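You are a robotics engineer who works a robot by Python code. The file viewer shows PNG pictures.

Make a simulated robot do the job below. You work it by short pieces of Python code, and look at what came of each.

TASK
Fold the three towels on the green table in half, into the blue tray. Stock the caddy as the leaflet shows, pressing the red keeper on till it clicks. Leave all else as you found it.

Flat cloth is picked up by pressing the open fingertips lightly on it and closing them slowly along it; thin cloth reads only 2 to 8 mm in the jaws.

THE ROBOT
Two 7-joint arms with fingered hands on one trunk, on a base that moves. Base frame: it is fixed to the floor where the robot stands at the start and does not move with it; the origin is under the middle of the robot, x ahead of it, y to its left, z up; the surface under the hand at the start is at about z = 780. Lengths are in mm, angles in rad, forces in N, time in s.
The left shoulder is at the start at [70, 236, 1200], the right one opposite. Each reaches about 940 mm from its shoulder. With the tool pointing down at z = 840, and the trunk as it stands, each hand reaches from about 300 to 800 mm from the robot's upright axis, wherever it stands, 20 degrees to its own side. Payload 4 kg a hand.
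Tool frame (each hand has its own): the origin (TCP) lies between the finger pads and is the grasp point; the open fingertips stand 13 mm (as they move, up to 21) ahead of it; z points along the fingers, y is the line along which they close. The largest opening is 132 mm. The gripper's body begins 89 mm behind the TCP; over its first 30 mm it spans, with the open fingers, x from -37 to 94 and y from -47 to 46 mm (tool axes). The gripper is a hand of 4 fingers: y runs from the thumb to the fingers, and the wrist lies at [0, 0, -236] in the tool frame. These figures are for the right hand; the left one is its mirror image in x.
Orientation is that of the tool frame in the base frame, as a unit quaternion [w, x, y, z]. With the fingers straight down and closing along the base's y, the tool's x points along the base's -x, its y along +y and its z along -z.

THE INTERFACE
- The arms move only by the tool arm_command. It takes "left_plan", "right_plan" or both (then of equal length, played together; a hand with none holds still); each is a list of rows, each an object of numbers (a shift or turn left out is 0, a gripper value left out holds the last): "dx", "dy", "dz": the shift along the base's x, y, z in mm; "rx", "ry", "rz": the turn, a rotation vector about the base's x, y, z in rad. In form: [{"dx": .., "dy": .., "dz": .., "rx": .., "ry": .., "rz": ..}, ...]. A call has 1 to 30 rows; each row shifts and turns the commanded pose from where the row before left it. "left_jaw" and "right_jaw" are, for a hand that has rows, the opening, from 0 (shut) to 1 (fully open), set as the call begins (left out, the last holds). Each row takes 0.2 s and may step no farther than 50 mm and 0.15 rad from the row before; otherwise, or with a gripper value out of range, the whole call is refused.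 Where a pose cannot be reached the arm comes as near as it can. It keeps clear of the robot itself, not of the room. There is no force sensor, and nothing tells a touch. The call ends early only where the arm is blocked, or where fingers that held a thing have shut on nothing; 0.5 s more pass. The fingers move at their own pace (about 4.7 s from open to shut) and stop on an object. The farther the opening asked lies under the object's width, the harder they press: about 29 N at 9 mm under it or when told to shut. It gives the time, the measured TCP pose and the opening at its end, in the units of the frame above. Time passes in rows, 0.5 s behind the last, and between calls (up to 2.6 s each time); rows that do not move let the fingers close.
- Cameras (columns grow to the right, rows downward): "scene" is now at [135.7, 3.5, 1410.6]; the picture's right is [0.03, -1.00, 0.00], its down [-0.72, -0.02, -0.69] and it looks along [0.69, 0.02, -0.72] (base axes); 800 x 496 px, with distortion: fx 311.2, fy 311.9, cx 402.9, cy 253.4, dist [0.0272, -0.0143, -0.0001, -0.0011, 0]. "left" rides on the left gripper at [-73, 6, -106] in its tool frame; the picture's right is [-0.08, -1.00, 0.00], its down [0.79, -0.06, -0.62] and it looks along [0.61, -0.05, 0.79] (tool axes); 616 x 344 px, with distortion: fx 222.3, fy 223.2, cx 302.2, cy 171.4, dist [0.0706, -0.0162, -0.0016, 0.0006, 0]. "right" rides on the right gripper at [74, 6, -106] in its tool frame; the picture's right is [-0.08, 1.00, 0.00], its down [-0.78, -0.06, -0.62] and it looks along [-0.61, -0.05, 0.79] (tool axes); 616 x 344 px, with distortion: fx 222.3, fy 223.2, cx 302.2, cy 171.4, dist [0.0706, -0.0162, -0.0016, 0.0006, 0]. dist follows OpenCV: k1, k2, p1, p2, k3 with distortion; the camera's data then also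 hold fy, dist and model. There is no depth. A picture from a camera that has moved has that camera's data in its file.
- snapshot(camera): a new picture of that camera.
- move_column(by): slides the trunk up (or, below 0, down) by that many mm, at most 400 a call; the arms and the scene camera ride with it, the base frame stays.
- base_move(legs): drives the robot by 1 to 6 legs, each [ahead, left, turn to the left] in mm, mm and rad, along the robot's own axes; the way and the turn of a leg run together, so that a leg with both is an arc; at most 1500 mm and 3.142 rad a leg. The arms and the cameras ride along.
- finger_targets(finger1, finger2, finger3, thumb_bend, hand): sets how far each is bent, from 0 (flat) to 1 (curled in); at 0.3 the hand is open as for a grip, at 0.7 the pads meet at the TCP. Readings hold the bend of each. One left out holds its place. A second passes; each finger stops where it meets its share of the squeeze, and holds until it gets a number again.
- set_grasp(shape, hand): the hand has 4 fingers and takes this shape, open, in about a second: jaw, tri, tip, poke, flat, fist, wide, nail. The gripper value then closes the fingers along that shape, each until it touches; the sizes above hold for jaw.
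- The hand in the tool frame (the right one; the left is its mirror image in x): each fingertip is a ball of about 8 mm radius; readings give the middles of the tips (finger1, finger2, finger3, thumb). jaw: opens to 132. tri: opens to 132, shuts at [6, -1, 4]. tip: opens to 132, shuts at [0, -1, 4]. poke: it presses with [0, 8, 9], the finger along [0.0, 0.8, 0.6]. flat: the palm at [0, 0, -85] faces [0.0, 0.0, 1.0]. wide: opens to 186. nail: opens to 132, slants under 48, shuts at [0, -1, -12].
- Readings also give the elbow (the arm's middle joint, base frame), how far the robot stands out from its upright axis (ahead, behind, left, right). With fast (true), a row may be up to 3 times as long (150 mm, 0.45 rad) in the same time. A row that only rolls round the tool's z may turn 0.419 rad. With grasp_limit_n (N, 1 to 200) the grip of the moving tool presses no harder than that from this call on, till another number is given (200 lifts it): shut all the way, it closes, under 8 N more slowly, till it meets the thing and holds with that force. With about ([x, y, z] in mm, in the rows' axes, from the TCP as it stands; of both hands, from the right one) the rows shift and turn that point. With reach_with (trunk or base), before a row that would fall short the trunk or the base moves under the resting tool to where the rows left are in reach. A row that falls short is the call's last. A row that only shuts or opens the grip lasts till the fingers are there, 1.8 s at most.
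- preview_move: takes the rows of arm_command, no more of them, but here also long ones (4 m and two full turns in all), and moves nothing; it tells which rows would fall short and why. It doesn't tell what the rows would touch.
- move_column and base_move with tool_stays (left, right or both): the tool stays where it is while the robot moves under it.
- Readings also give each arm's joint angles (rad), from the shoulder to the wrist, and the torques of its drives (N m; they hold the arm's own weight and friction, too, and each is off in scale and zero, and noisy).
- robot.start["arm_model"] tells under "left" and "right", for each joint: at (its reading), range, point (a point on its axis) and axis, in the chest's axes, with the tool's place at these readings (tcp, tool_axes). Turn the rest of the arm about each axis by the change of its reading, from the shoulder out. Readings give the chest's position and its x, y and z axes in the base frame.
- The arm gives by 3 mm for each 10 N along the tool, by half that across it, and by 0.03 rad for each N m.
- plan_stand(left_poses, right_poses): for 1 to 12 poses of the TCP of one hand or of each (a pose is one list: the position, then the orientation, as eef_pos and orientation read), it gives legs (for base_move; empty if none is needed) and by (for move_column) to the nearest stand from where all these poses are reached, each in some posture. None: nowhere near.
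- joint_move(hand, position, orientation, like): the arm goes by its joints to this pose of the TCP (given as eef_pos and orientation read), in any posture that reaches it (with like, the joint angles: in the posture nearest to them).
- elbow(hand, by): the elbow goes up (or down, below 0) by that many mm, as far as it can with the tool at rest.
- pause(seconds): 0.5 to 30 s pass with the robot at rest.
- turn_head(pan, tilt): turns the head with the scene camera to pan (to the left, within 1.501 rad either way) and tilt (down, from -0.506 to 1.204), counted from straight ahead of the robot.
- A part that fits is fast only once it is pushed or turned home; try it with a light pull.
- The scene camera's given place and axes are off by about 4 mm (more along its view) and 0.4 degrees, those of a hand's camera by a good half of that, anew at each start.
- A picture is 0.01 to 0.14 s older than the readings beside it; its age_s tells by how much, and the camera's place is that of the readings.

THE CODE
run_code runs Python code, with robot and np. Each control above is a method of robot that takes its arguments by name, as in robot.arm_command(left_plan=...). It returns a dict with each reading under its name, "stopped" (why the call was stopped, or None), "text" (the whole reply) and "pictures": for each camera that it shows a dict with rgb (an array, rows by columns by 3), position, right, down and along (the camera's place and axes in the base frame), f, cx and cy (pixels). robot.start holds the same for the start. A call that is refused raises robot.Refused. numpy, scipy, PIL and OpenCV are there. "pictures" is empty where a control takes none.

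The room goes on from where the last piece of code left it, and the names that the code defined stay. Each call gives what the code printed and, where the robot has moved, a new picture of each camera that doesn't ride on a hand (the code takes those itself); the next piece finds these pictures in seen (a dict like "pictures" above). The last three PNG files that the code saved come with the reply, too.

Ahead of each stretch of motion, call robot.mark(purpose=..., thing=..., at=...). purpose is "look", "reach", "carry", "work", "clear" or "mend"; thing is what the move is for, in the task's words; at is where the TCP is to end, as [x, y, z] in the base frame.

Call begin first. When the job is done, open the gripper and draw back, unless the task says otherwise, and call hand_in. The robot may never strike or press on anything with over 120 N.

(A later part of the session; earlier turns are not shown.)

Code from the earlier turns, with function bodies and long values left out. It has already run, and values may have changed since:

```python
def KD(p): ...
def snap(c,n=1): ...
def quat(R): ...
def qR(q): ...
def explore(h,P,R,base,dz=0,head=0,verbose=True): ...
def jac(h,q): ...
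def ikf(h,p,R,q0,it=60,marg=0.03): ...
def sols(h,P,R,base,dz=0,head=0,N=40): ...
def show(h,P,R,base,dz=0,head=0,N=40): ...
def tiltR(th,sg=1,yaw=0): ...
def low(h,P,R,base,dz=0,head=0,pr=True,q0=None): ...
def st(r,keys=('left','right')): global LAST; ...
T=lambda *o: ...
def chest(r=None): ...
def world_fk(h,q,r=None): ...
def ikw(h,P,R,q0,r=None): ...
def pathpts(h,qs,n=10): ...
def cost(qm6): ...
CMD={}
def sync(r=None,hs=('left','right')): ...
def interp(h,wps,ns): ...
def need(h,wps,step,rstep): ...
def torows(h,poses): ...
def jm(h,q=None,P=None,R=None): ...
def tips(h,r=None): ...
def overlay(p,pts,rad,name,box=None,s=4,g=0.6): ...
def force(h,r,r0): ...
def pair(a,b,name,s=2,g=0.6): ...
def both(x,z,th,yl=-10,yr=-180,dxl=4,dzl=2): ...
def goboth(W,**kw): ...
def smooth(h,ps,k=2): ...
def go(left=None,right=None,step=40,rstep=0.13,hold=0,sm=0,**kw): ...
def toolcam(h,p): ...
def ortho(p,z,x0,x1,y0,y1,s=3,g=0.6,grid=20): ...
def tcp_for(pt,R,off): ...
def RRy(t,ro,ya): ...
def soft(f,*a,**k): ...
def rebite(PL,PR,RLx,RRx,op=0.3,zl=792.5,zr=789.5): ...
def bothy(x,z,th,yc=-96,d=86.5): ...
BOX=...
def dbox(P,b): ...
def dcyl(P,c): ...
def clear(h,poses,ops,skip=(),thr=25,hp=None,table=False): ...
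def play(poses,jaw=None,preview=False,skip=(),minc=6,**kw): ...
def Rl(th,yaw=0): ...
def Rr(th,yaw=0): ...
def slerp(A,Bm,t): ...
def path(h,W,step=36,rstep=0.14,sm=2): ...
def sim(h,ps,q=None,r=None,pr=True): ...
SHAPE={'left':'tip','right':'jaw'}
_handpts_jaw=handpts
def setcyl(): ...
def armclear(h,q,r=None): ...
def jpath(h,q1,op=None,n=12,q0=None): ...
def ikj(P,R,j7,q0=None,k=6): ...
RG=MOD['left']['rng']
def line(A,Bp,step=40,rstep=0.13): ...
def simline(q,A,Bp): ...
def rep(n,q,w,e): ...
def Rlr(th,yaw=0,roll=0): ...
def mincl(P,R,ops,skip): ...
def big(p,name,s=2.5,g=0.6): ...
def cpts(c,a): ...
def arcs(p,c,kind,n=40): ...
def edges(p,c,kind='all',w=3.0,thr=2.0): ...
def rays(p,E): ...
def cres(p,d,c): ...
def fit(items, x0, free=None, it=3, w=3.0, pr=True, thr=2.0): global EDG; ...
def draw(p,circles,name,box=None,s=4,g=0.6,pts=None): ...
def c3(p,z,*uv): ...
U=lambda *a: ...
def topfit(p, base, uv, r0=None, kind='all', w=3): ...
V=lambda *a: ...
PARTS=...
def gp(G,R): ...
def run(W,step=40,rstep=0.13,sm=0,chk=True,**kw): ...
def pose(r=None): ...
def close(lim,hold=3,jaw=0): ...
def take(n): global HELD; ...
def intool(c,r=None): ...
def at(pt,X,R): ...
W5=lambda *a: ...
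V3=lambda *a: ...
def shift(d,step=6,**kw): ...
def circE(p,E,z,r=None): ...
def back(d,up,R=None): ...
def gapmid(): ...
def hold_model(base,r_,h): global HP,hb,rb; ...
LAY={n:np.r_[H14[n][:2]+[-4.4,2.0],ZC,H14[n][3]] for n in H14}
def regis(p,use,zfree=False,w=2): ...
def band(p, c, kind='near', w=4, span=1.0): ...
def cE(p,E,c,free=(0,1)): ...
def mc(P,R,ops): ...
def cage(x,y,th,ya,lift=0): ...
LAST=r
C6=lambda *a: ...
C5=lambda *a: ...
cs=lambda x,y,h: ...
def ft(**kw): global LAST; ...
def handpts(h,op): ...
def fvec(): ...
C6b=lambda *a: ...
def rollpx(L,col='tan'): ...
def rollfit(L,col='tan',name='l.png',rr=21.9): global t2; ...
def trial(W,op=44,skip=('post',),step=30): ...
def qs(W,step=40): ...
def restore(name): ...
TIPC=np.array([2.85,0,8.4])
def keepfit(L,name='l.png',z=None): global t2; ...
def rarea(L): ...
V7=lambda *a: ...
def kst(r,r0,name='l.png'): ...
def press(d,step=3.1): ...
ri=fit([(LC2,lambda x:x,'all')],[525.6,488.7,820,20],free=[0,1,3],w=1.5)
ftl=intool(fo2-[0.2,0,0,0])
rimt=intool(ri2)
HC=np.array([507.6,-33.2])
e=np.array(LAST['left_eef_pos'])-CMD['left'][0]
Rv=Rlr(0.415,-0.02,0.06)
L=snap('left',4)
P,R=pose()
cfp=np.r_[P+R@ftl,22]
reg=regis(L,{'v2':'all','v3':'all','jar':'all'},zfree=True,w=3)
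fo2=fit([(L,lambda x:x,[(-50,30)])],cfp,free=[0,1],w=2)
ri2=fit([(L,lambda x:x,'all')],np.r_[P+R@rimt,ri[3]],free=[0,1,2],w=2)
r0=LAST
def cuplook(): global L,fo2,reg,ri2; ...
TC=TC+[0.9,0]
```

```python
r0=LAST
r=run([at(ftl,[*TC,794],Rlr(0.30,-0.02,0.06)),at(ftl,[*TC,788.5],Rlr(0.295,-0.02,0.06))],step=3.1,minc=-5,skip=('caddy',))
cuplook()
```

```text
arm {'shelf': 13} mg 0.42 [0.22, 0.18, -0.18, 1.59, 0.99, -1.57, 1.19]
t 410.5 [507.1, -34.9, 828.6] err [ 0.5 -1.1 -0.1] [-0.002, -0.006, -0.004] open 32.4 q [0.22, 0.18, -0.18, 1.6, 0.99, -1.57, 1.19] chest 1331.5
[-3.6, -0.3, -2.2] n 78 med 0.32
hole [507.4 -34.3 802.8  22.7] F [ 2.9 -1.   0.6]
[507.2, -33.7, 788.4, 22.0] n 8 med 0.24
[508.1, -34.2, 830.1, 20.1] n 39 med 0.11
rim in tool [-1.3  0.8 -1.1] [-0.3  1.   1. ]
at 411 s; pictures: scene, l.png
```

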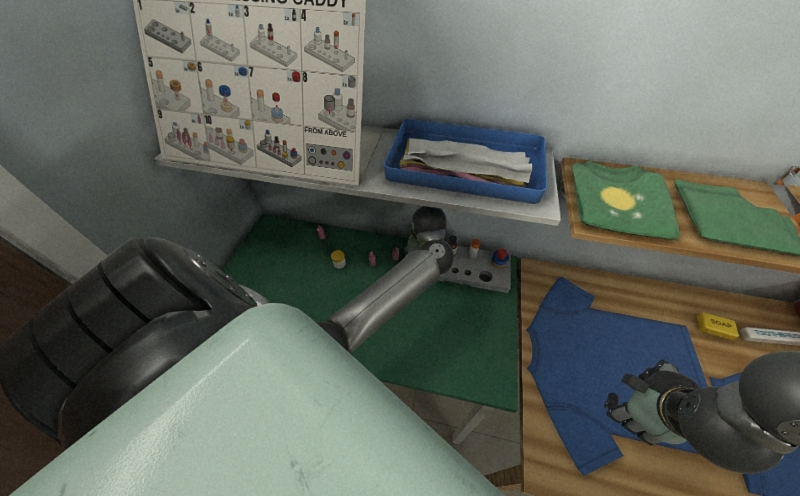

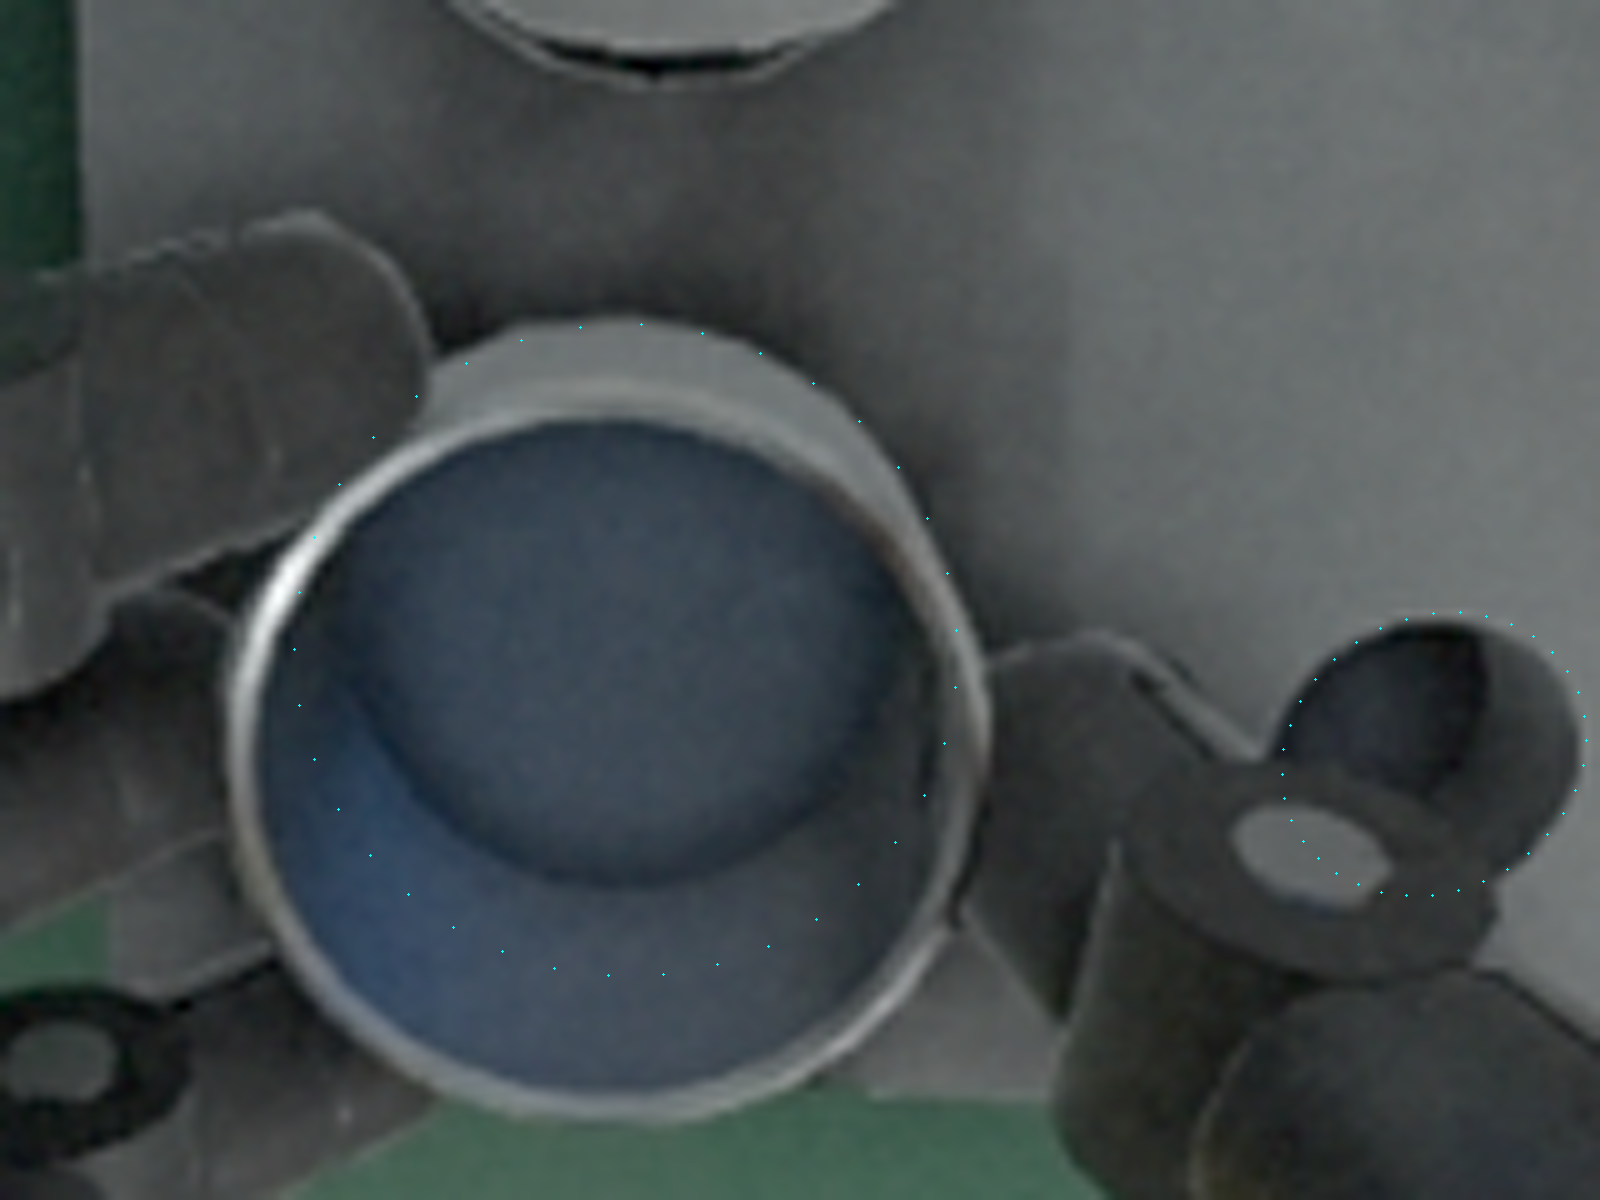

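```python
robot.mark(purpose='clear',thing='metal cup',at=[440,-34,850])
r=run([(CMD['left'][0]+[0,0,-0.6],None)],hold=2,jaw=56/132,minc=-5,skip=('caddy',))
print(r['left_fingertips'])
HP=[];L=snap('left',4);LC6=L
ri3=fit([(L,lambda x:x,'all')],ri2,free=[0,1,2],w=2.5)
draw(L,[ri3],'l.png',s=3)
```

```text
arm {'shelf': 20} mg 0.44 [0.22, 0.18, -0.17, 1.59, 0.99, -1.57, 1.19]
t 412.3 [506.3, -34.6, 826.8] err [-0.3 -0.8 -1.3] [0.0, -0.002, -0.003] open 57.3 q [0.21, 0.18, -0.18, 1.6, 0.99, -1.57, 1.19] chest 1331.4
[[-22.8, 36.3, 5.3], [-0.4, 36.7, 5.1], [22.6, 37.8, 5.0], [0.1, -38.2, 3.6]]
[509.2, -34.3, 830.6, 20.1] n 40 med 0.22
at 412 s; pictures: scene, l.png
```

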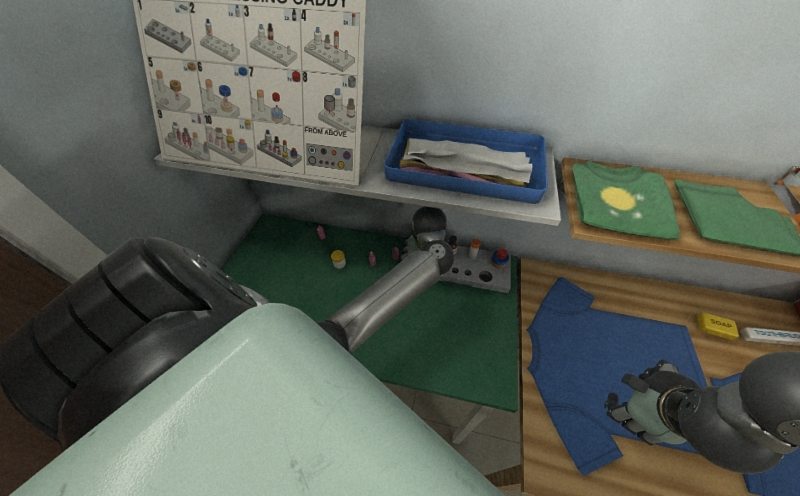

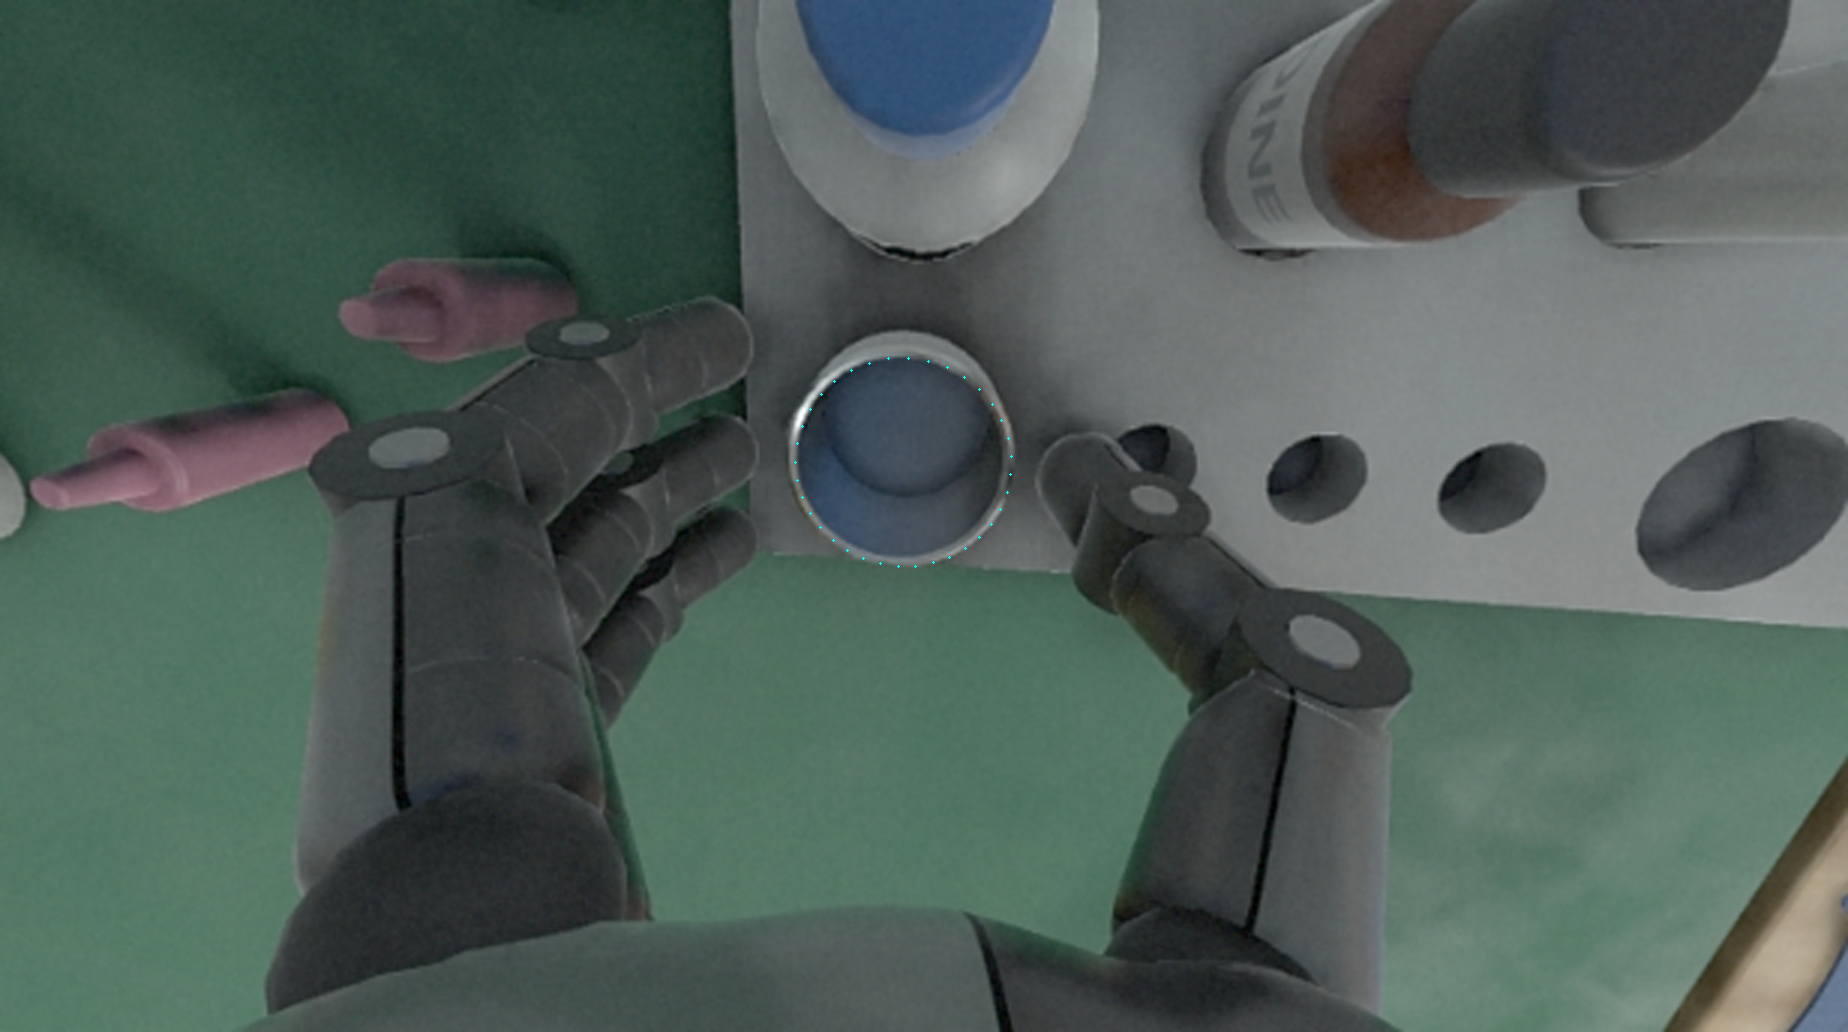

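```python
g=c3(L,827,*V3((800,455),(902,356),(1004,455),(902,557)));ri3=fit([(L,lambda x:x,'all')],np.r_[g[:3],20.1],free=[0,1,2],w=1.5)
reg=regis(L,{'v2':'all','v3':'all'},zfree=True,w=4)
# depth of the empty holes, from their floors
draw(L,[ri3,reg['v2'],reg['v3'],reg['v2']-[0,0,17,0],reg['v3']-[0,0,17,0]],'l.png',box=(250,100,530,200),s=7)
PARTS['cup']=(510.5,-34,22.2,40,788);setcyl()
```

```text
[508.9, -33.9, 826.1, 20.1] n 40 med 0.24
[-3.8, 1.2, -1.0] n 80 med 0.12
at 412 s; pictures: l.png
```

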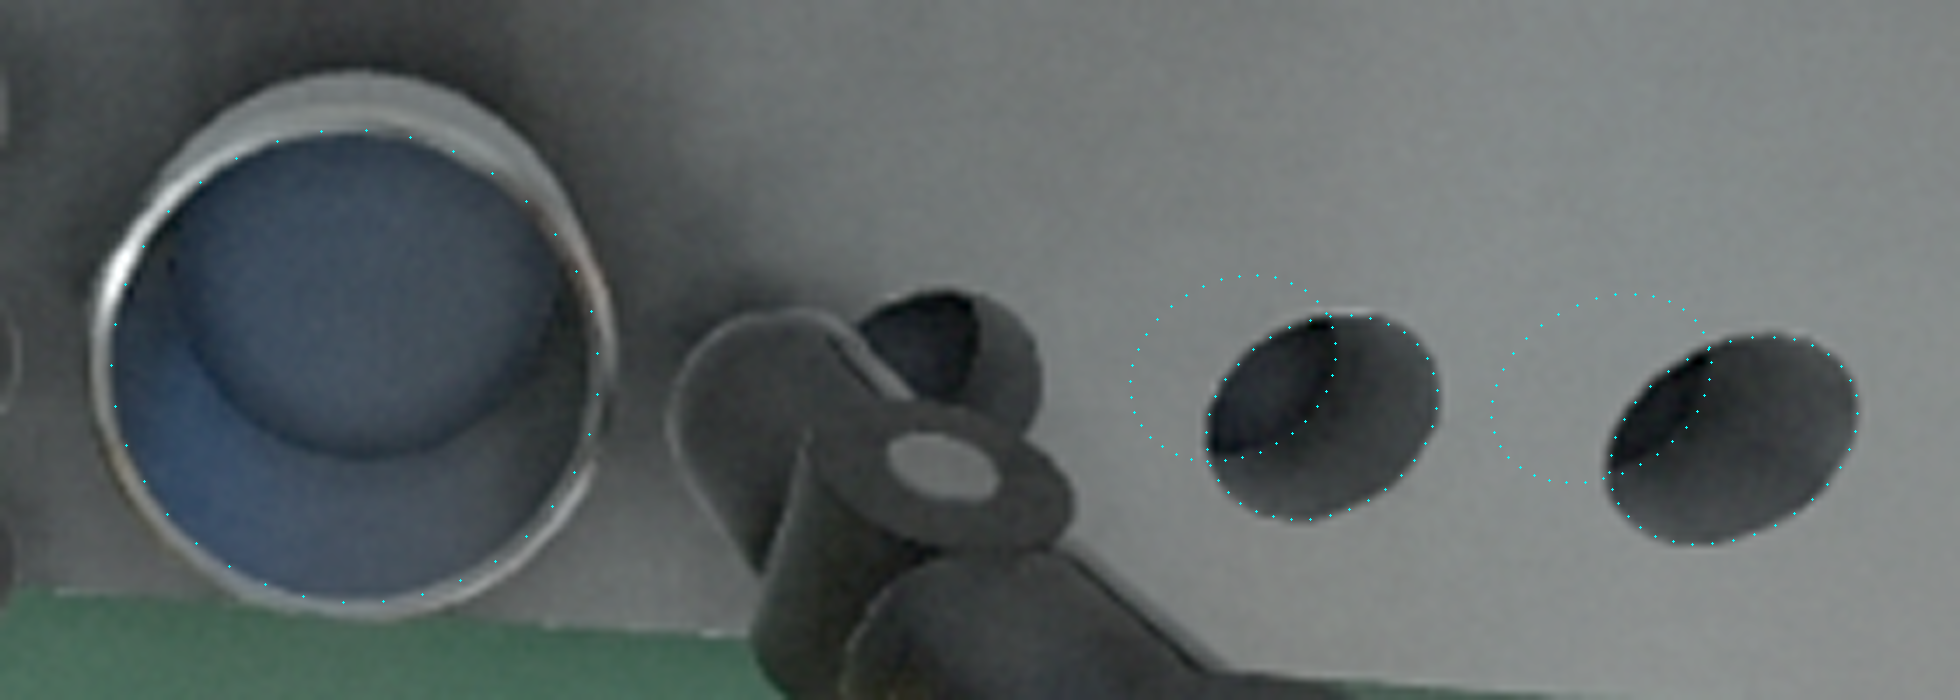

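```python
DOFF=np.array([2.85,0,3.7,0])
def splay(x):
    ch=[np.array(a,float) for a in((103,-13),(88,-34),(64,-58),(30,-90))];rr=[8,9.5,11,13];o=[]
    for k in range(3):
        for t in(0,.33,.66): p=ch[k]*(1-t)+ch[k+1]*t;o.append([x,p[0],p[1],rr[k]*(1-t)+rr[k+1]*t])
    return np.array(o)
def HM(op,o1=None,o3=None,opt=None):
    H=_handpts_jaw('left',op).copy()
    H[0:9]=splay(-23.4) if o1=='s' else _handpts_jaw('left',op if o1 is None else o1)[0:9]
    H[18:27]=splay(23.4) if o3=='s' else _handpts_jaw('left',op if o3 is None else o3)[18:27]
    if opt is not None:H[27:36]=_handpts_jaw('left',opt)[27:36]
    H[27:30,3]=10
    H[:36]+=DOFF
    return H
BOX['caddy']=([478,-284,770],[604,0,805])
def cl2(H,poses,skip=()):
    c=clear('left',poses,[0],skip,thr=25,hp=H)
    if not c:return 25,''
    k=min(c,key=lambda n:c[n][0]);return c[k][0],k
base=dict(PARTS)
def scene_(filled,table=('vA','vB','vC')):
    PARTS.clear();PARTS.update({k:v for k,v in base.items() if k not in('vA','vB','vC') or k in table})
    for n in filled:PARTS[n]=(LAY[n][0]-1,LAY[n][1],9.1,58,788)
    setcyl()
cfgs={'jaw':[HM(14,0,0),HM(26,26,26)],'f3s':[HM(14,10,'s'),HM(26,10,'s')],'tip':[HM(14,'s','s'),HM(26,'s','s')]}
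for hole,filled in (('v3',()),('v2',('v3',)),('v1',('v2','v3')),('v1',()),('v2',('v1',)),('v3',('v1','v2')),('v2',('v1','v3'))):
    scene_(filled,())
    for cn,Hs in cfgs.items():
        res=[]
        for th in (0.4,0.5):
          for yaw in np.arange(-0.9,1.01,0.1):
            R=Rlr(th,yaw,0.03);ps=[at(TIPC,[LAY[hole][0]-1,LAY[hole][1],z],R) for z in (825,833,843)]
            v=min(cl2(H,ps,('shelf','caddy')) for H in Hs);res.append((v[0],v[1],th,round(yaw,1)))
        res.sort(reverse=True);print(hole,filled,cn,[(a,b,c,float(d)) for a,b,c,d in res[:4]])
scene_(())
```

```text
v3 () jaw [(25, '', 0.5, 0.4), (25, '', 0.5, 0.3), (25, '', 0.5, 0.2), (25, '', 0.5, 0.1)]
v3 () f3s [(25, '', 0.5, 0.4), (25, '', 0.5, 0.3), (25, '', 0.5, 0.2), (25, '', 0.4, 0.2)]
v3 () tip [(25, '', 0.5, 0.4), (21.7, 'cup', 0.5, 0.3), (19.5, 'cup', 0.5, 0.2), (19.0, 'cup', 0.5, 0.1)]
v2 ('v3',) jaw [(6.7, 'iodine', 0.5, -0.8), (5.9, 'iodine', 0.5, -0.9), (5.3, 'br4', 0.4, 0.9), (4.8, 'v3', 0.5, -0.7)]
v2 ('v3',) f3s [(5.3, 'br4', 0.4, 0.9), (3.0, 'v3n', 0.5, 0.9), (2.4, 'v3n', 0.4, 0.8), (2.3, 'saline', 0.5, -0.6)]
v2 ('v3',) tip [(5.3, 'br4', 0.4, 0.9), (3.0, 'v3n', 0.5, 0.9), (2.4, 'v3n', 0.4, 0.8), (1.2, 'br3', 0.4, 1.0)]
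v1 ('v2', 'v3') jaw [(2.6, 'cup', 0.5, 1.0), (1.8, 'cup', 0.5, 0.9), (0.4, 'cup', 0.4, 1.0), (-0.1, 'v2n', 0.5, 0.8)]
v1 ('v2', 'v3') f3s [(6.1, 'cup', 0.4, -0.8), (4.8, 'cup', 0.5, -0.8), (4.4, 'cup', 0.5, 1.0), (4.1, 'cup', 0.4, -0.7)]
v1 ('v2', 'v3') tip [(7.8, 'v2', 0.4, 1.0), (6.4, 'v2', 0.5, 1.0), (5.7, 'v2', 0.4, 0.9), (3.1, 'v2n', 0.5, 0.9)]
v1 () jaw [(4.0, 'cup', 0.5, 0.3), (3.0, 'cup', 0.5, 0.4), (3.0, 'cup', 0.4, 0.3), (2.6, 'cup', 0.5, 1.0)]
v1 () f3s [(7.6, 'cup', 0.5, 0.5), (6.3, 'cup', 0.5, 0.6), (6.2, 'cup', 0.4, 0.5), (6.1, 'cup', 0.4, -0.8)]
v1 () tip [(16.5, 'cup', 0.5, 0.9), (16.5, 'cup', 0.4, 0.9), (16.1, 'iodine', 0.5, 1.0), (14.6, 'iodine', 0.4, 1.0)]
v2 ('v1',) jaw [(-1.8, 'v1n', 0.5, 1.0), (-3.7, 'v1n', 0.5, 0.9), (-3.9, 'v1', 0.4, 1.0), (-3.9, 'v1', 0.4, 0.2)]
v2 ('v1',) f3s [(-0.8, 'v1n', 0.4, -0.6), (-1.0, 'v1', 0.5, 0.9), (-1.2, 'v1', 0.5, 1.0), (-1.6, 'v1n', 0.5, 0.8)]
v2 ('v1',) tip [(9.2, 'v1', 0.4, 0.8), (9.1, 'v1', 0.5, 0.8), (7.2, 'v1', 0.4, 0.7), (7.1, 'v1', 0.5, 0.7)]
v3 ('v1', 'v2') jaw [(-1.9, 'v2n', 0.5, 1.0), (-3.8, 'v2n', 0.5, 0.9), (-4.0, 'v2', 0.4, 0.2), (-4.6, 'v2n', 0.5, 0.2)]
v3 ('v1', 'v2') f3s [(5.4, 'iodine', 0.5, -0.9), (5.0, 'v2', 0.4, -0.8), (4.2, 'iodine', 0.4, -0.9), (3.3, 'v2n', 0.5, -0.8)]
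v3 ('v1', 'v2') tip [(7.0, 'v2', 0.5, 0.7), (5.1, 'v2', 0.5, 0.6), (3.4, 'br4', 0.5, 0.8), (3.2, 'v2', 0.5, 0.5)]
v2 ('v1', 'v3') jaw [(-1.8, 'v1n', 0.5, 1.0), (-3.7, 'v1n', 0.5, 0.9), (-3.9, 'v1', 0.4, 1.0), (-4.7, 'v1n', 0.4, 0.9)]
v2 ('v1', 'v3') f3s [(-0.8, 'v1n', 0.4, -0.6), (-1.0, 'v1', 0.5, 0.9), (-1.2, 'v1', 0.5, 1.0), (-1.6, 'v1n', 0.5, 0.8)]
v2 ('v1', 'v3') tip [(5.3, 'br4', 0.4, 0.9), (3.0, 'v3n', 0.5, 0.9), (2.4, 'v3n', 0.4, 0.8), (1.2, 'br3', 0.4, 1.0)]
at 412 s; pictures: none, as the robot has not moved
```

```python
def scanq(P,R):
    out=[]
    q=np.array([0.1,0.4,-0.5,1.7,1.0,-1.4,1.9])
    for j2 in np.arange(0.1,1.5,0.15):
        q=ikj(P,R,j2,q0=q,k=1);a=world_fk('left',q)
        if np.linalg.norm(a[0]-P)>0.5 or abs(q[1]-j2)>0.03:continue
        mg=np.minimum(q-RG[:,0],RG[:,1]-q).min();ac=armclear('left',q)
        if mg>-0.05:out.append((q.round(2).tolist(),round(mg,2),a[2][3].round().tolist(),{k:v for k,v in ac.items() if v<30}))
    return out
for hole in ('v1','v3'):
  for th,yaw in ((0.5,0.55),(0.5,0.7),(0.42,0.65)):
    R=Rlr(th,yaw,0.03);P,_=at(TIPC,[LAY[hole][0]-1,LAY[hole][1],843],R)
    print(hole,th,yaw);[print('   ',*o) for o in scanq(P,R)]
```

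```text
v1 0.5 0.55
v1 0.5 0.7
v1 0.42 0.65
    [0.53, 0.38, -0.82, 1.41, 1.14, -1.81, 2.19] 0.19 [235.0, 100.0, 1057.0] {'shelf': 7}
v3 0.5 0.55
v3 0.5 0.7
    [0.62, 0.25, -0.89, 1.28, 0.77, -1.78, 2.64] 0.23 [239.0, 48.0, 1064.0] {'shelf': 15, 'shelf2': 27, 'br3': 23, 'br4': 3}
v3 0.42 0.65
    [0.54, 0.24, -0.69, 1.35, 0.5, -1.75, 2.72] 0.26 [223.0, 56.0, 1050.0] {'shelf': 7, 'br3': 12, 'br4': -7}
at 412 s; pictures: none, as the robot has not moved
```

```python
def scanq(P,R,js=np.arange(1.4,3.0,0.2)):
    out=[]
    q=np.array([0.5,0.4,-0.8,1.4,1.1,-1.7,2.0])
    for j in js:
        q=ikj(P,R,j,q0=q,k=6);a=world_fk('left',q)
        if np.linalg.norm(a[0]-P)>0.5:continue
        mg=np.minimum(q-RG[:,0],RG[:,1]-q).min();ac=armclear('left',q)
        if mg>-0.05:out.append((q.round(2).tolist(),round(mg,2),a[2][3].round().tolist(),{k:v for k,v in ac.items() if v<30}))
    return out
for hole in ('v1','v3'):
  for th,yaw in ((0.5,0.55),(0.5,0.7),(0.58,0.65)):
    R=Rlr(th,yaw,0.03);P,_=at(TIPC,[LAY[hole][0]-1,LAY[hole][1],843],R)
    print(hole,th,yaw);[print('   ',*o) for o in scanq(P,R)]
```

```text
v1 0.5 0.55
    [0.58, 0.41, -1.0, 1.41, 1.38, -1.79, 2.0] 0.09 [245.0, 102.0, 1065.0] {'shelf': 15}
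    [0.51, 0.42, -0.89, 1.48, 1.11, -1.75, 2.2] 0.26 [232.0, 114.0, 1056.0] {'shelf': 15}
    [0.46, 0.42, -0.8, 1.53, 0.85, -1.73, 2.4] 0.28 [221.0, 125.0, 1049.0] {'shelf': 15}
    [0.41, 0.42, -0.71, 1.57, 0.58, -1.71, 2.6] 0.3 [212.0, 131.0, 1043.0] {'shelf': 15}
    [0.37, 0.41, -0.61, 1.59, 0.3, -1.7, 2.8] 0.2 [203.0, 134.0, 1038.0] {'shelf': 15}
v1 0.5 0.7
v1 0.58 0.65
v3 0.5 0.55
v3 0.5 0.7
    [0.71, 0.19, -1.04, 1.11, 1.31, -1.82, 2.2] 0.16 [249.0, 17.0, 1079.0] {'shelf': 15, 'shelf2': 27, 'br3': 23, 'br4': 3}
    [0.66, 0.22, -0.98, 1.2, 1.07, -1.8, 2.4] 0.21 [245.0, 33.0, 1071.0] {'shelf': 15, 'shelf2': 27, 'br3': 23, 'br4': 3}
    [0.62, 0.25, -0.91, 1.27, 0.82, -1.78, 2.6] 0.23 [240.0, 46.0, 1065.0] {'shelf': 15, 'shelf2': 27, 'br3': 23, 'br4': 3}
    [0.59, 0.26, -0.83, 1.32, 0.57, -1.77, 2.8] 0.2 [235.0, 55.0, 1059.0] {'shelf': 15, 'shelf2': 27, 'br3': 23, 'br4': 3}
v3 0.58 0.65
at 412 s; pictures: none, as the robot has not moved
```

```python
VP={'vA':np.array([562.9,298.2]),'vB':np.array([497.3,117.5]),'vC':np.array([532.5,55.])}
Ho=HM(32,'s','s')
for n,others in (('vA',('vB','vC')),('vB',('vC',)),('vC',()),('vC',('vB',))):
    scene_((),others);row=[]
    for yaw in np.arange(-0.4,1.01,0.2):
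        R=Rlr(0.5,yaw,0.03);f=np.array([np.cos(yaw),np.sin(yaw),0])
        ps=[at(TIPC,np.r_[VP[n],815]-d*f+[0,0,u],R) for d,u in ((0,0),(0,8),(15,8),(35,12))]
        row.append((float(round(yaw,1)),)+cl2(Ho,ps))
    print(n,others,row)
scene_(())
```

```text
vA ('vB', 'vC') [(-0.4, -2.8, 'back'), (-0.2, 16.0, 'back'), (0.0, 23.1, 'back'), (0.2, 23.7, 'back'), (0.4, 24.9, 'back'), (0.6, 25, ''), (0.8, 25, ''), (1.0, 15.5, 'back')]
vB ('vC',) [(-0.4, 6.0, 'jar'), (-0.2, -6.1, 'jar'), (0.0, -6.6, 'jar'), (0.2, 0.2, 'jar'), (0.4, 15.8, 'jar'), (0.6, 16.8, 'jar'), (0.8, 12.2, 'vCn'), (1.0, 11.6, 'vCn')]
vC () [(-0.4, 22.8, 'caddy'), (-0.2, 21.3, 'caddy'), (0.0, 19.8, 'cup'), (0.2, 18.8, 'cup'), (0.4, 14.7, 'cup'), (0.6, 10.9, 'cup'), (0.8, 6.9, 'saline'), (1.0, -0.6, 'saline')]
vC ('vB',) [(-0.4, 2.3, 'vBn'), (-0.2, 3.9, 'vBn'), (0.0, 7.0, 'vBn'), (0.2, 11.5, 'vBn'), (0.4, 14.7, 'cup'), (0.6, 10.9, 'cup'), (0.8, 6.9, 'saline'), (1.0, -0.6, 'saline')]
at 412 s; pictures: none, as the robot has not moved
```

```python
scene_((),('vA','vB','vC'))
P0,R0=CMD['left']
W0=[(P0+[-8,0,8],Rlr(0.33,0,0.05)),(P0+[-45,0,16],Rlr(0.42,0,0.04)),(P0+[-80,6,22],Rlr(0.48,0,0.03))]
r=run(W0,step=[10,20,20],sm=1,minc=2)
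robot.mark(purpose='reach',thing='pink vial',at=[560,297,822])
r=ft(finger1=0,finger3=0,finger2=0.595,thumb_bend=0.595)
_hp3=handpts
def handpts(h,op):
    if h=='left' and SHAPE[h]=='two':
        H=HM(OP2,'s','s');return np.vstack([H,HP]) if len(HP) else H
    return _hp3(h,op)
SHAPE['left']='two';OP2=32;take('vA')
Ra=Rlr(0.5,0.45,0.03);fa=np.array([np.cos(.45),np.sin(.45),0])
W1=[at(TIPC,[422,110,850],Rlr(0.5,0.1,0.03)),at(TIPC,[465,245,850],Rlr(0.5,0.36,0.03)),at(TIPC,np.r_[VP['vA'],828]-38*fa,Ra)]
W2=[at(TIPC,np.r_[VP['vA'],815],Ra),at(TIPC,np.r_[VP['vA'],823],Ra),at(TIPC,[470,280,826],Ra),at(TIPC,[420,200,826],Ra),at(TIPC,[425,20,828],Rlr(0.5,0.5,0.03)),at(TIPC,[440,-100,846],Rlr(0.5,0.66,0.03)),at(TIPC,[507,-89,846],Rlr(0.5,0.7,0.03))]
print(trial(W1+W2,skip=()));qs(W1+W2,48)
```

```text
arm {'shelf': 15} mg 0.27 [-0.03, 0.37, -0.43, 1.97, 1.2, -1.47, 1.34]
  clearance left {'caddy': (6.9, 0, [23.0, 36.0, 5.0]), 'cup': (6.5, 0, [0.0, 36.0, 5.0])}
t 414.1 [426.5, -28.6, 848.6] err [-0.1 -0.8 -1.5] [0.004, -0.001, 0.002] open 56.6 q [-0.02, 0.39, -0.47, 1.98, 1.22, -1.48, 1.36] chest 1331.4
t 415.4 open 73.7 [0.4, 0.59, 0.4, 0.59] [[-23.2, 57.0, 4.8], [0.3, 26.4, 4.5], [22.7, 57.2, 5.1], [-0.4, -28.7, 3.9]] None
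({'shelf': 7}, {'jar': -5.2, 'shelf': 16.2, 'iodine': 19.4, 'cup': 18.3}, np.float64(0.03), [0.51, -0.37, 0.22, 1.27, 1.44, -0.68, 1.15])
[425.  18. 853.] [-0.13, 0.29, -0.24, 2.03, 1.15, -1.43, 1.23] 0.0 [ 50. 180. 996.] {}
[423.  64. 856.] [-0.2, 0.15, -0.0, 2.08, 1.04, -1.39, 1.11] 0.0 [  9. 155. 989.] {}
[421. 110. 859.] [-0.21, -0.02, 0.24, 2.12, 0.88, -1.36, 1.0] 0.0 [-18. 112. 986.] {}
[435. 154. 859.] [-0.15, -0.06, 0.4, 2.07, 0.83, -1.37, 0.97] 0.1 [ -3.  94. 984.] {}
[449. 199. 859.] [-0.07, -0.06, 0.54, 2.01, 0.79, -1.37, 0.96] 0.0 [ 19.  86. 983.] {'shelf': 38}
[464. 244. 859.] [0.0, -0.03, 0.65, 1.93, 0.76, -1.37, 0.96] 0.0 [ 46.  87. 984.] {'shelf': 25, 'leaflet': 44}
[496. 262. 848.] [0.1, -0.0, 0.71, 1.79, 0.73, -1.31, 0.97] 0.0 [ 82.  83. 989.] {'shelf': 20, 'leaflet': 41}
[527. 281. 837.] [0.2, 0.04, 0.75, 1.64, 0.69, -1.25, 1.0] 0.0 [117.  82. 997.] {'shelf': 30}
[562. 297. 824.] [0.3, 0.09, 0.82, 1.48, 0.6, -1.17, 1.01] 0.1 [ 153.   83. 1009.] {'shelf': 43}
[562. 297. 832.] [0.29, 0.1, 0.8, 1.5, 0.63, -1.2, 1.01] 0.0 [ 153.   86. 1009.] {'shelf': 35}
[515. 288. 833.] [0.19, 0.02, 0.8, 1.67, 0.67, -1.25, 0.98] 0.0 [110.  78. 995.] {'shelf': 33}
[469. 279. 835.] [0.09, -0.07, 0.79, 1.83, 0.69, -1.28, 0.96] 0.0 [ 66.  68. 987.] {'shelf': 40}
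[444. 239. 835.] [-0.02, -0.09, 0.63, 1.92, 0.84, -1.28, 0.98] 0.1 [ 29.  73. 984.] {}
[419. 199. 835.] [-0.13, -0.07, 0.43, 2.0, 1.04, -1.27, 0.98] 0.0 [  1.  91. 984.] {}
[420. 154. 835.] [-0.13, 0.06, 0.17, 1.97, 1.37, -1.28, 0.95] 0.0 [ 21. 121. 984.] {}
[421. 109. 836.] [0.03, -0.21, 0.28, 1.95, 1.43, -1.05, 0.67] 0.0 [ 27.  18. 991.] {}
[423.  64. 836.] [0.09, -0.32, 0.27, 1.91, 1.44, -0.92, 0.65] 0.0 [  27.  -26. 1004.] {}
[424.  19. 837.] [0.11, -0.37, 0.21, 1.86, 1.44, -0.84, 0.73] 3.8 [  25.  -46. 1011.] {}
[429. -21. 843.] [0.13, -0.37, 0.12, 1.77, 1.44, -0.79, 0.89] 18.1 [  30.  -51. 1014.] {}
[434. -61. 849.] [0.17, -0.37, 0.05, 1.67, 1.44, -0.75, 1.03] 32.7 [  40.  -59. 1018.] {}
[ 439. -101.  855.] [0.23, -0.37, -0.0, 1.54, 1.44, -0.74, 1.18] 46.9 [  56.  -68. 1024.] {}
[472. -96. 855.] [0.37, -0.37, 0.1, 1.41, 1.44, -0.72, 1.17] 36.4 [  93.  -85. 1040.] {'shelf': 41}
[506. -90. 855.] [0.51, -0.37, 0.22, 1.27, 1.44, -0.68, 1.15] 22.4 [ 130. -100. 1062.] {'shelf': 7, 'br4': 30}
at 415 s; pictures: scene
```

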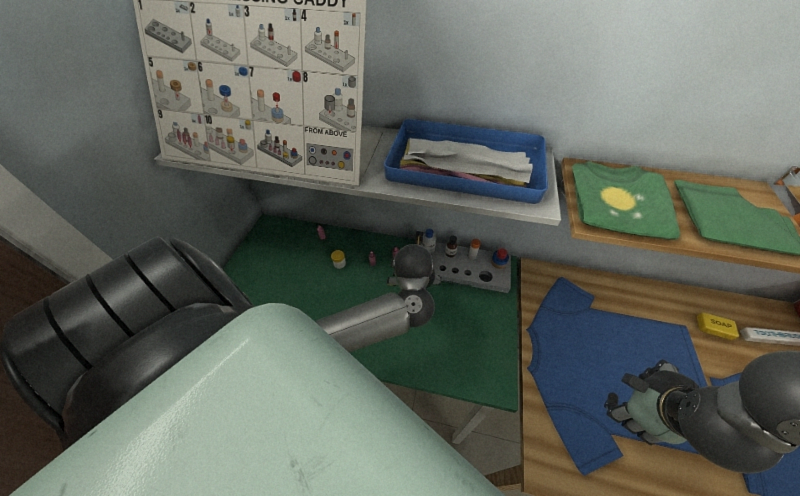

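```python
def simq(W,q,start,step=40,pr=False):
    old=CMD['left'];CMD['left']=start
    try:ps=path('left',W,step,0.13,0)
    finally:CMD['left']=old
    ac={};wm=9;em=0
    for P,R in ps:
        q,e=ikw('left',P,R,q);wm=min(wm,np.minimum(q-RG[:,0],RG[:,1]-q).min());em=max(em,e);a=armclear('left',q)
        for k,v in a.items():ac[k]=min(v,ac.get(k,99))
        if pr:print(P.round(),q.round(2).tolist(),round(e,1),world_fk('left',q)[2][3].round(),a)
    return {k:v for k,v in ac.items() if v<30},round(wm,2),round(em,1),q.round(2).tolist()
W2=[at(TIPC,np.r_[VP['vA'],815],Ra),at(TIPC,np.r_[VP['vA'],823],Ra),at(TIPC,[465,290,826],Ra),at(TIPC,[410,240,826],Ra),at(TIPC,[415,20,828],Rlr(0.5,0.5,0.03)),at(TIPC,[440,-100,846],Rlr(0.5,0.66,0.03)),at(TIPC,[507,-89,846],Rlr(0.5,0.7,0.03))]
qn=np.array(LAST['left_joint angles'])
for j7 in (1.6,1.9,2.2,2.5,2.8):
    q=qn.copy()
    for j in np.linspace(qn[6],j7,8):q=ikj(*W1[0],j,q0=q,k=6)
    print(j7,q.round(2),world_fk('left',q)[2][3].round(),simq(W1[1:]+W2,q,W1[0]))
```

```text
1.6 [-0.3  0.   0.3  2.1  0.3 -1.4  1.6] [-37. 148. 992.] ({'shelf': 12}, np.float64(0.12), np.float64(0.1), [0.49, 0.41, -0.79, 1.49, 0.71, -1.79, 2.65])
1.9 [-0.3  0.1  0.4  2.1 -0.1 -1.4  1.9] [-38. 159. 995.] ({'shelf': 12}, np.float64(0.03), np.float64(0.2), [0.44, 0.4, -0.68, 1.52, 0.41, -1.77, 2.86])
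2.2 [-0.3  0.1  0.4  2.1 -0.4 -1.4  2.2] [-32. 170. 996.] ({'shelf': 12}, np.float64(0.03), np.float64(0.2), [0.44, 0.4, -0.68, 1.52, 0.41, -1.77, 2.85])
2.5 [-0.3  0.1  0.5  2.1 -0.7 -1.4  2.5] [-18. 183. 997.] ({'shelf': 12}, np.float64(0.03), np.float64(0.1), [0.44, 0.4, -0.68, 1.52, 0.41, -1.77, 2.86])
2.8 [-0.3  0.2  0.5  2.1 -1.  -1.4  2.8] [   1.  202. 1001.] ({'shelf': 12}, np.float64(0.03), np.float64(0.1), [0.44, 0.4, -0.68, 1.52, 0.41, -1.77, 2.85])
at 415 s; pictures: none, as the robot has not moved
```

```python
Q={}
for j7 in (1.2,1.3,1.4,1.5):
    q=qn.copy()
    for j in np.linspace(qn[6],j7,4):q=ikj(*W1[0],j,q0=q,k=6)
    Q[j7]=q;print(j7,q.round(2).tolist(),world_fk('left',q)[2][3].round(),simq(W1[1:]+W2,q,W1[0]))
jpath('left',Q[1.5],32,n=6)
simq(W1[1:]+W2,Q[1.5],W1[0],48,True)
print(clear('left',path('left',W1+W2,30,0.13,0),[32],(),thr=20))
```

```text
1.2 [-0.25, 0.0, 0.25, 2.13, 0.7, -1.38, 1.2] [-26. 127. 988.] ({'shelf': 12}, np.float64(0.03), np.float64(0.1), [0.57, 0.41, -0.94, 1.42, 1.06, -1.83, 2.39])
1.3 [-0.27, 0.01, 0.26, 2.13, 0.6, -1.38, 1.3] [-30. 133. 989.] ({'shelf': 12}, np.float64(0.06), np.float64(0.2), [0.57, 0.41, -0.94, 1.42, 1.06, -1.83, 2.39])
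1.4 [-0.29, 0.02, 0.27, 2.14, 0.49, -1.38, 1.4] [-33. 138. 990.] ({'shelf': 12}, np.float64(0.08), np.float64(0.2), [0.54, 0.41, -0.89, 1.45, 0.94, -1.81, 2.48])
1.5 [-0.3, 0.03, 0.29, 2.14, 0.39, -1.38, 1.5] [-35. 143. 991.] ({'shelf': 12}, np.float64(0.1), np.float64(0.1), [0.51, 0.41, -0.84, 1.47, 0.82, -1.8, 2.56])
0.0 [424. -28. 851.] elb [  96.  189. 1006.] {} {}
0.17 [432. -21. 858.] elb [ 76. 181. 999.] {} {}
0.33 [438.  -7. 863.] elb [ 55. 173. 994.] {} {}
0.5 [440.  14. 865.] elb [ 33. 165. 991.] {} {}
0.67 [439.  41. 865.] elb [ 11. 158. 990.] {} {}
0.83 [433.  73. 863.] elb [-12. 150. 990.] {} {}
1.0 [421. 110. 859.] elb [-35. 143. 991.] {} {}
[435. 154. 859.] [-0.23, -0.02, 0.44, 2.09, 0.35, -1.39, 1.45] 0.1 [-23. 122. 987.] {}
[449. 199. 859.] [-0.16, -0.03, 0.57, 2.03, 0.33, -1.39, 1.42] 0.0 [ -1. 112. 984.] {'shelf': 38}
[464. 244. 859.] [-0.09, -0.0, 0.67, 1.96, 0.33, -1.39, 1.41] 0.0 [ 24. 112. 984.] {'shelf': 25, 'leaflet': 44}
[496. 262. 848.] [-0.01, 0.06, 0.68, 1.82, 0.34, -1.35, 1.43] 0.0 [ 57. 119. 986.] {'shelf': 20, 'leaflet': 41}
[527. 281. 837.] [0.06, 0.12, 0.69, 1.67, 0.34, -1.31, 1.45] 0.0 [ 90. 126. 992.] {'shelf': 30}
[562. 297. 824.] [0.16, 0.17, 0.73, 1.51, 0.3, -1.24, 1.44] 0.0 [ 126.  127. 1001.] {'shelf': 43}
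[562. 297. 832.] [0.16, 0.18, 0.72, 1.53, 0.31, -1.26, 1.44] 0.1 [ 126.  129. 1002.] {'shelf': 35}
[529. 295. 833.] [0.08, 0.12, 0.74, 1.65, 0.31, -1.29, 1.43] 0.0 [ 95. 123. 993.] {'shelf': 34}
[496. 292. 834.] [0.02, 0.06, 0.77, 1.75, 0.3, -1.31, 1.42] 0.0 [ 66. 116. 987.] {'shelf': 33}
[464. 289. 835.] [-0.04, -0.01, 0.79, 1.86, 0.29, -1.32, 1.4] 0.0 [ 37. 105. 984.] {'shelf': 42}
[436. 264. 835.] [-0.14, -0.05, 0.71, 1.95, 0.35, -1.32, 1.43] 0.1 [  1. 106. 984.] {}
[409. 239. 835.] [-0.25, -0.06, 0.6, 2.04, 0.43, -1.32, 1.47] 0.1 [-34. 116. 988.] {}
[410. 195. 835.] [-0.34, 0.13, 0.3, 2.05, 0.67, -1.36, 1.61] 0.0 [-30. 178. 998.] {}
[411. 151. 836.] [-0.34, 0.37, -0.0, 2.04, 0.89, -1.43, 1.78] 0.0 [  10.  238. 1016.] {}
[412. 107. 836.] [-0.22, 0.59, -0.32, 2.02, 1.04, -1.53, 1.99] 0.0 [  74.  273. 1039.] {}
[413.  63. 836.] [-0.04, 0.71, -0.61, 1.99, 1.05, -1.62, 2.21] 0.0 [ 131.  275. 1056.] {}
[414.  19. 837.] [0.13, 0.73, -0.81, 1.95, 1.0, -1.7, 2.4] 0.0 [ 170.  255. 1062.] {}
[422. -21. 843.] [0.29, 0.68, -0.94, 1.87, 0.94, -1.79, 2.54] 0.0 [ 201.  222. 1064.] {}
[431. -61. 849.] [0.41, 0.6, -1.01, 1.78, 0.89, -1.86, 2.65] 0.2 [ 222.  184. 1063.] {}
[ 439. -101.  855.] [0.51, 0.5, -1.04, 1.67, 0.85, -1.91, 2.72] 0.1 [ 236.  142. 1063.] {'shelf': 32}
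[472. -96. 855.] [0.51, 0.46, -0.95, 1.58, 0.85, -1.86, 2.63] 0.0 [ 235.  130. 1059.] {'shelf': 15}
[506. -90. 855.] [0.52, 0.41, -0.85, 1.47, 0.84, -1.8, 2.55] 0.0 [ 235.  114. 1058.] {'shelf': 12, 'br4': 38}
{'jar': (14.2, 21, [3.0, -26.0, 8.0]), 'shelf': (16.2, 38, [0.0, 0.0, -236.0]), 'iodine': (19.4, 38, [3.0, -26.0, 8.0]), 'cup': (18.3, 38, [3.0, 24.0, 9.0])}
at 415 s; pictures: none, as the robot has not moved
```

```python
r=jm('left',Q[1.5],*W1[0]);print(r['left_joint angles'],r['left_bend'],r['clock'])
r=run(W1[1:],step=[40,30],sm=1,minc=8,grasp_limit_n=5)
print(r['left_bend'],r['left_fingertips'])
L=snap('left',4);LV=L;big(L,'l2.png',3)
```

```text
stopped None t 417.3 base [-152.0, -83.5, -0.48] chest [-147.1, -85.5, 1331.1] out [520.0, 290.0, 530.0, 480.0]
  left [421.1, 109.5, 858.6] [0.244, -0.044, 0.968, 0.027] open 104.1 elb [-36.0, 143.0, 990.9] 
     q [-0.3, 0.028, 0.293, 2.15, 0.393, -1.389, 1.492] tq [1.26, 4.22, -2.5, 7.55, 0.04, 0.61, 0.13]
[-0.3, 0.028, 0.293, 2.15, 0.393, -1.389, 1.492] [0.17, 0.59, 0.17, 0.59] 417.3
  arm {'shelf': 20} mg 0.38 [0.07, 0.12, 0.69, 1.67, 0.35, -1.31, 1.45]
  clearance left {'jar': (13.4, 13, [3.0, -26.0, 8.0])}
t 419.7 [528.1, 280.5, 836.2] err [ 0.7 -0.3 -0.5] [-0.003, 0.003, -0.002] open 119.7 q [0.07, 0.11, 0.7, 1.68, 0.38, -1.31, 1.4] chest 1331.0
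[0.0, 0.59, 0.0, 0.59] [[-23.5, 103.9, -13.2], [0.3, 26.4, 4.5], [22.7, 104.4, -13.4], [-0.4, -28.7, 3.9]]
at 420 s; pictures: scene, l2.png
```

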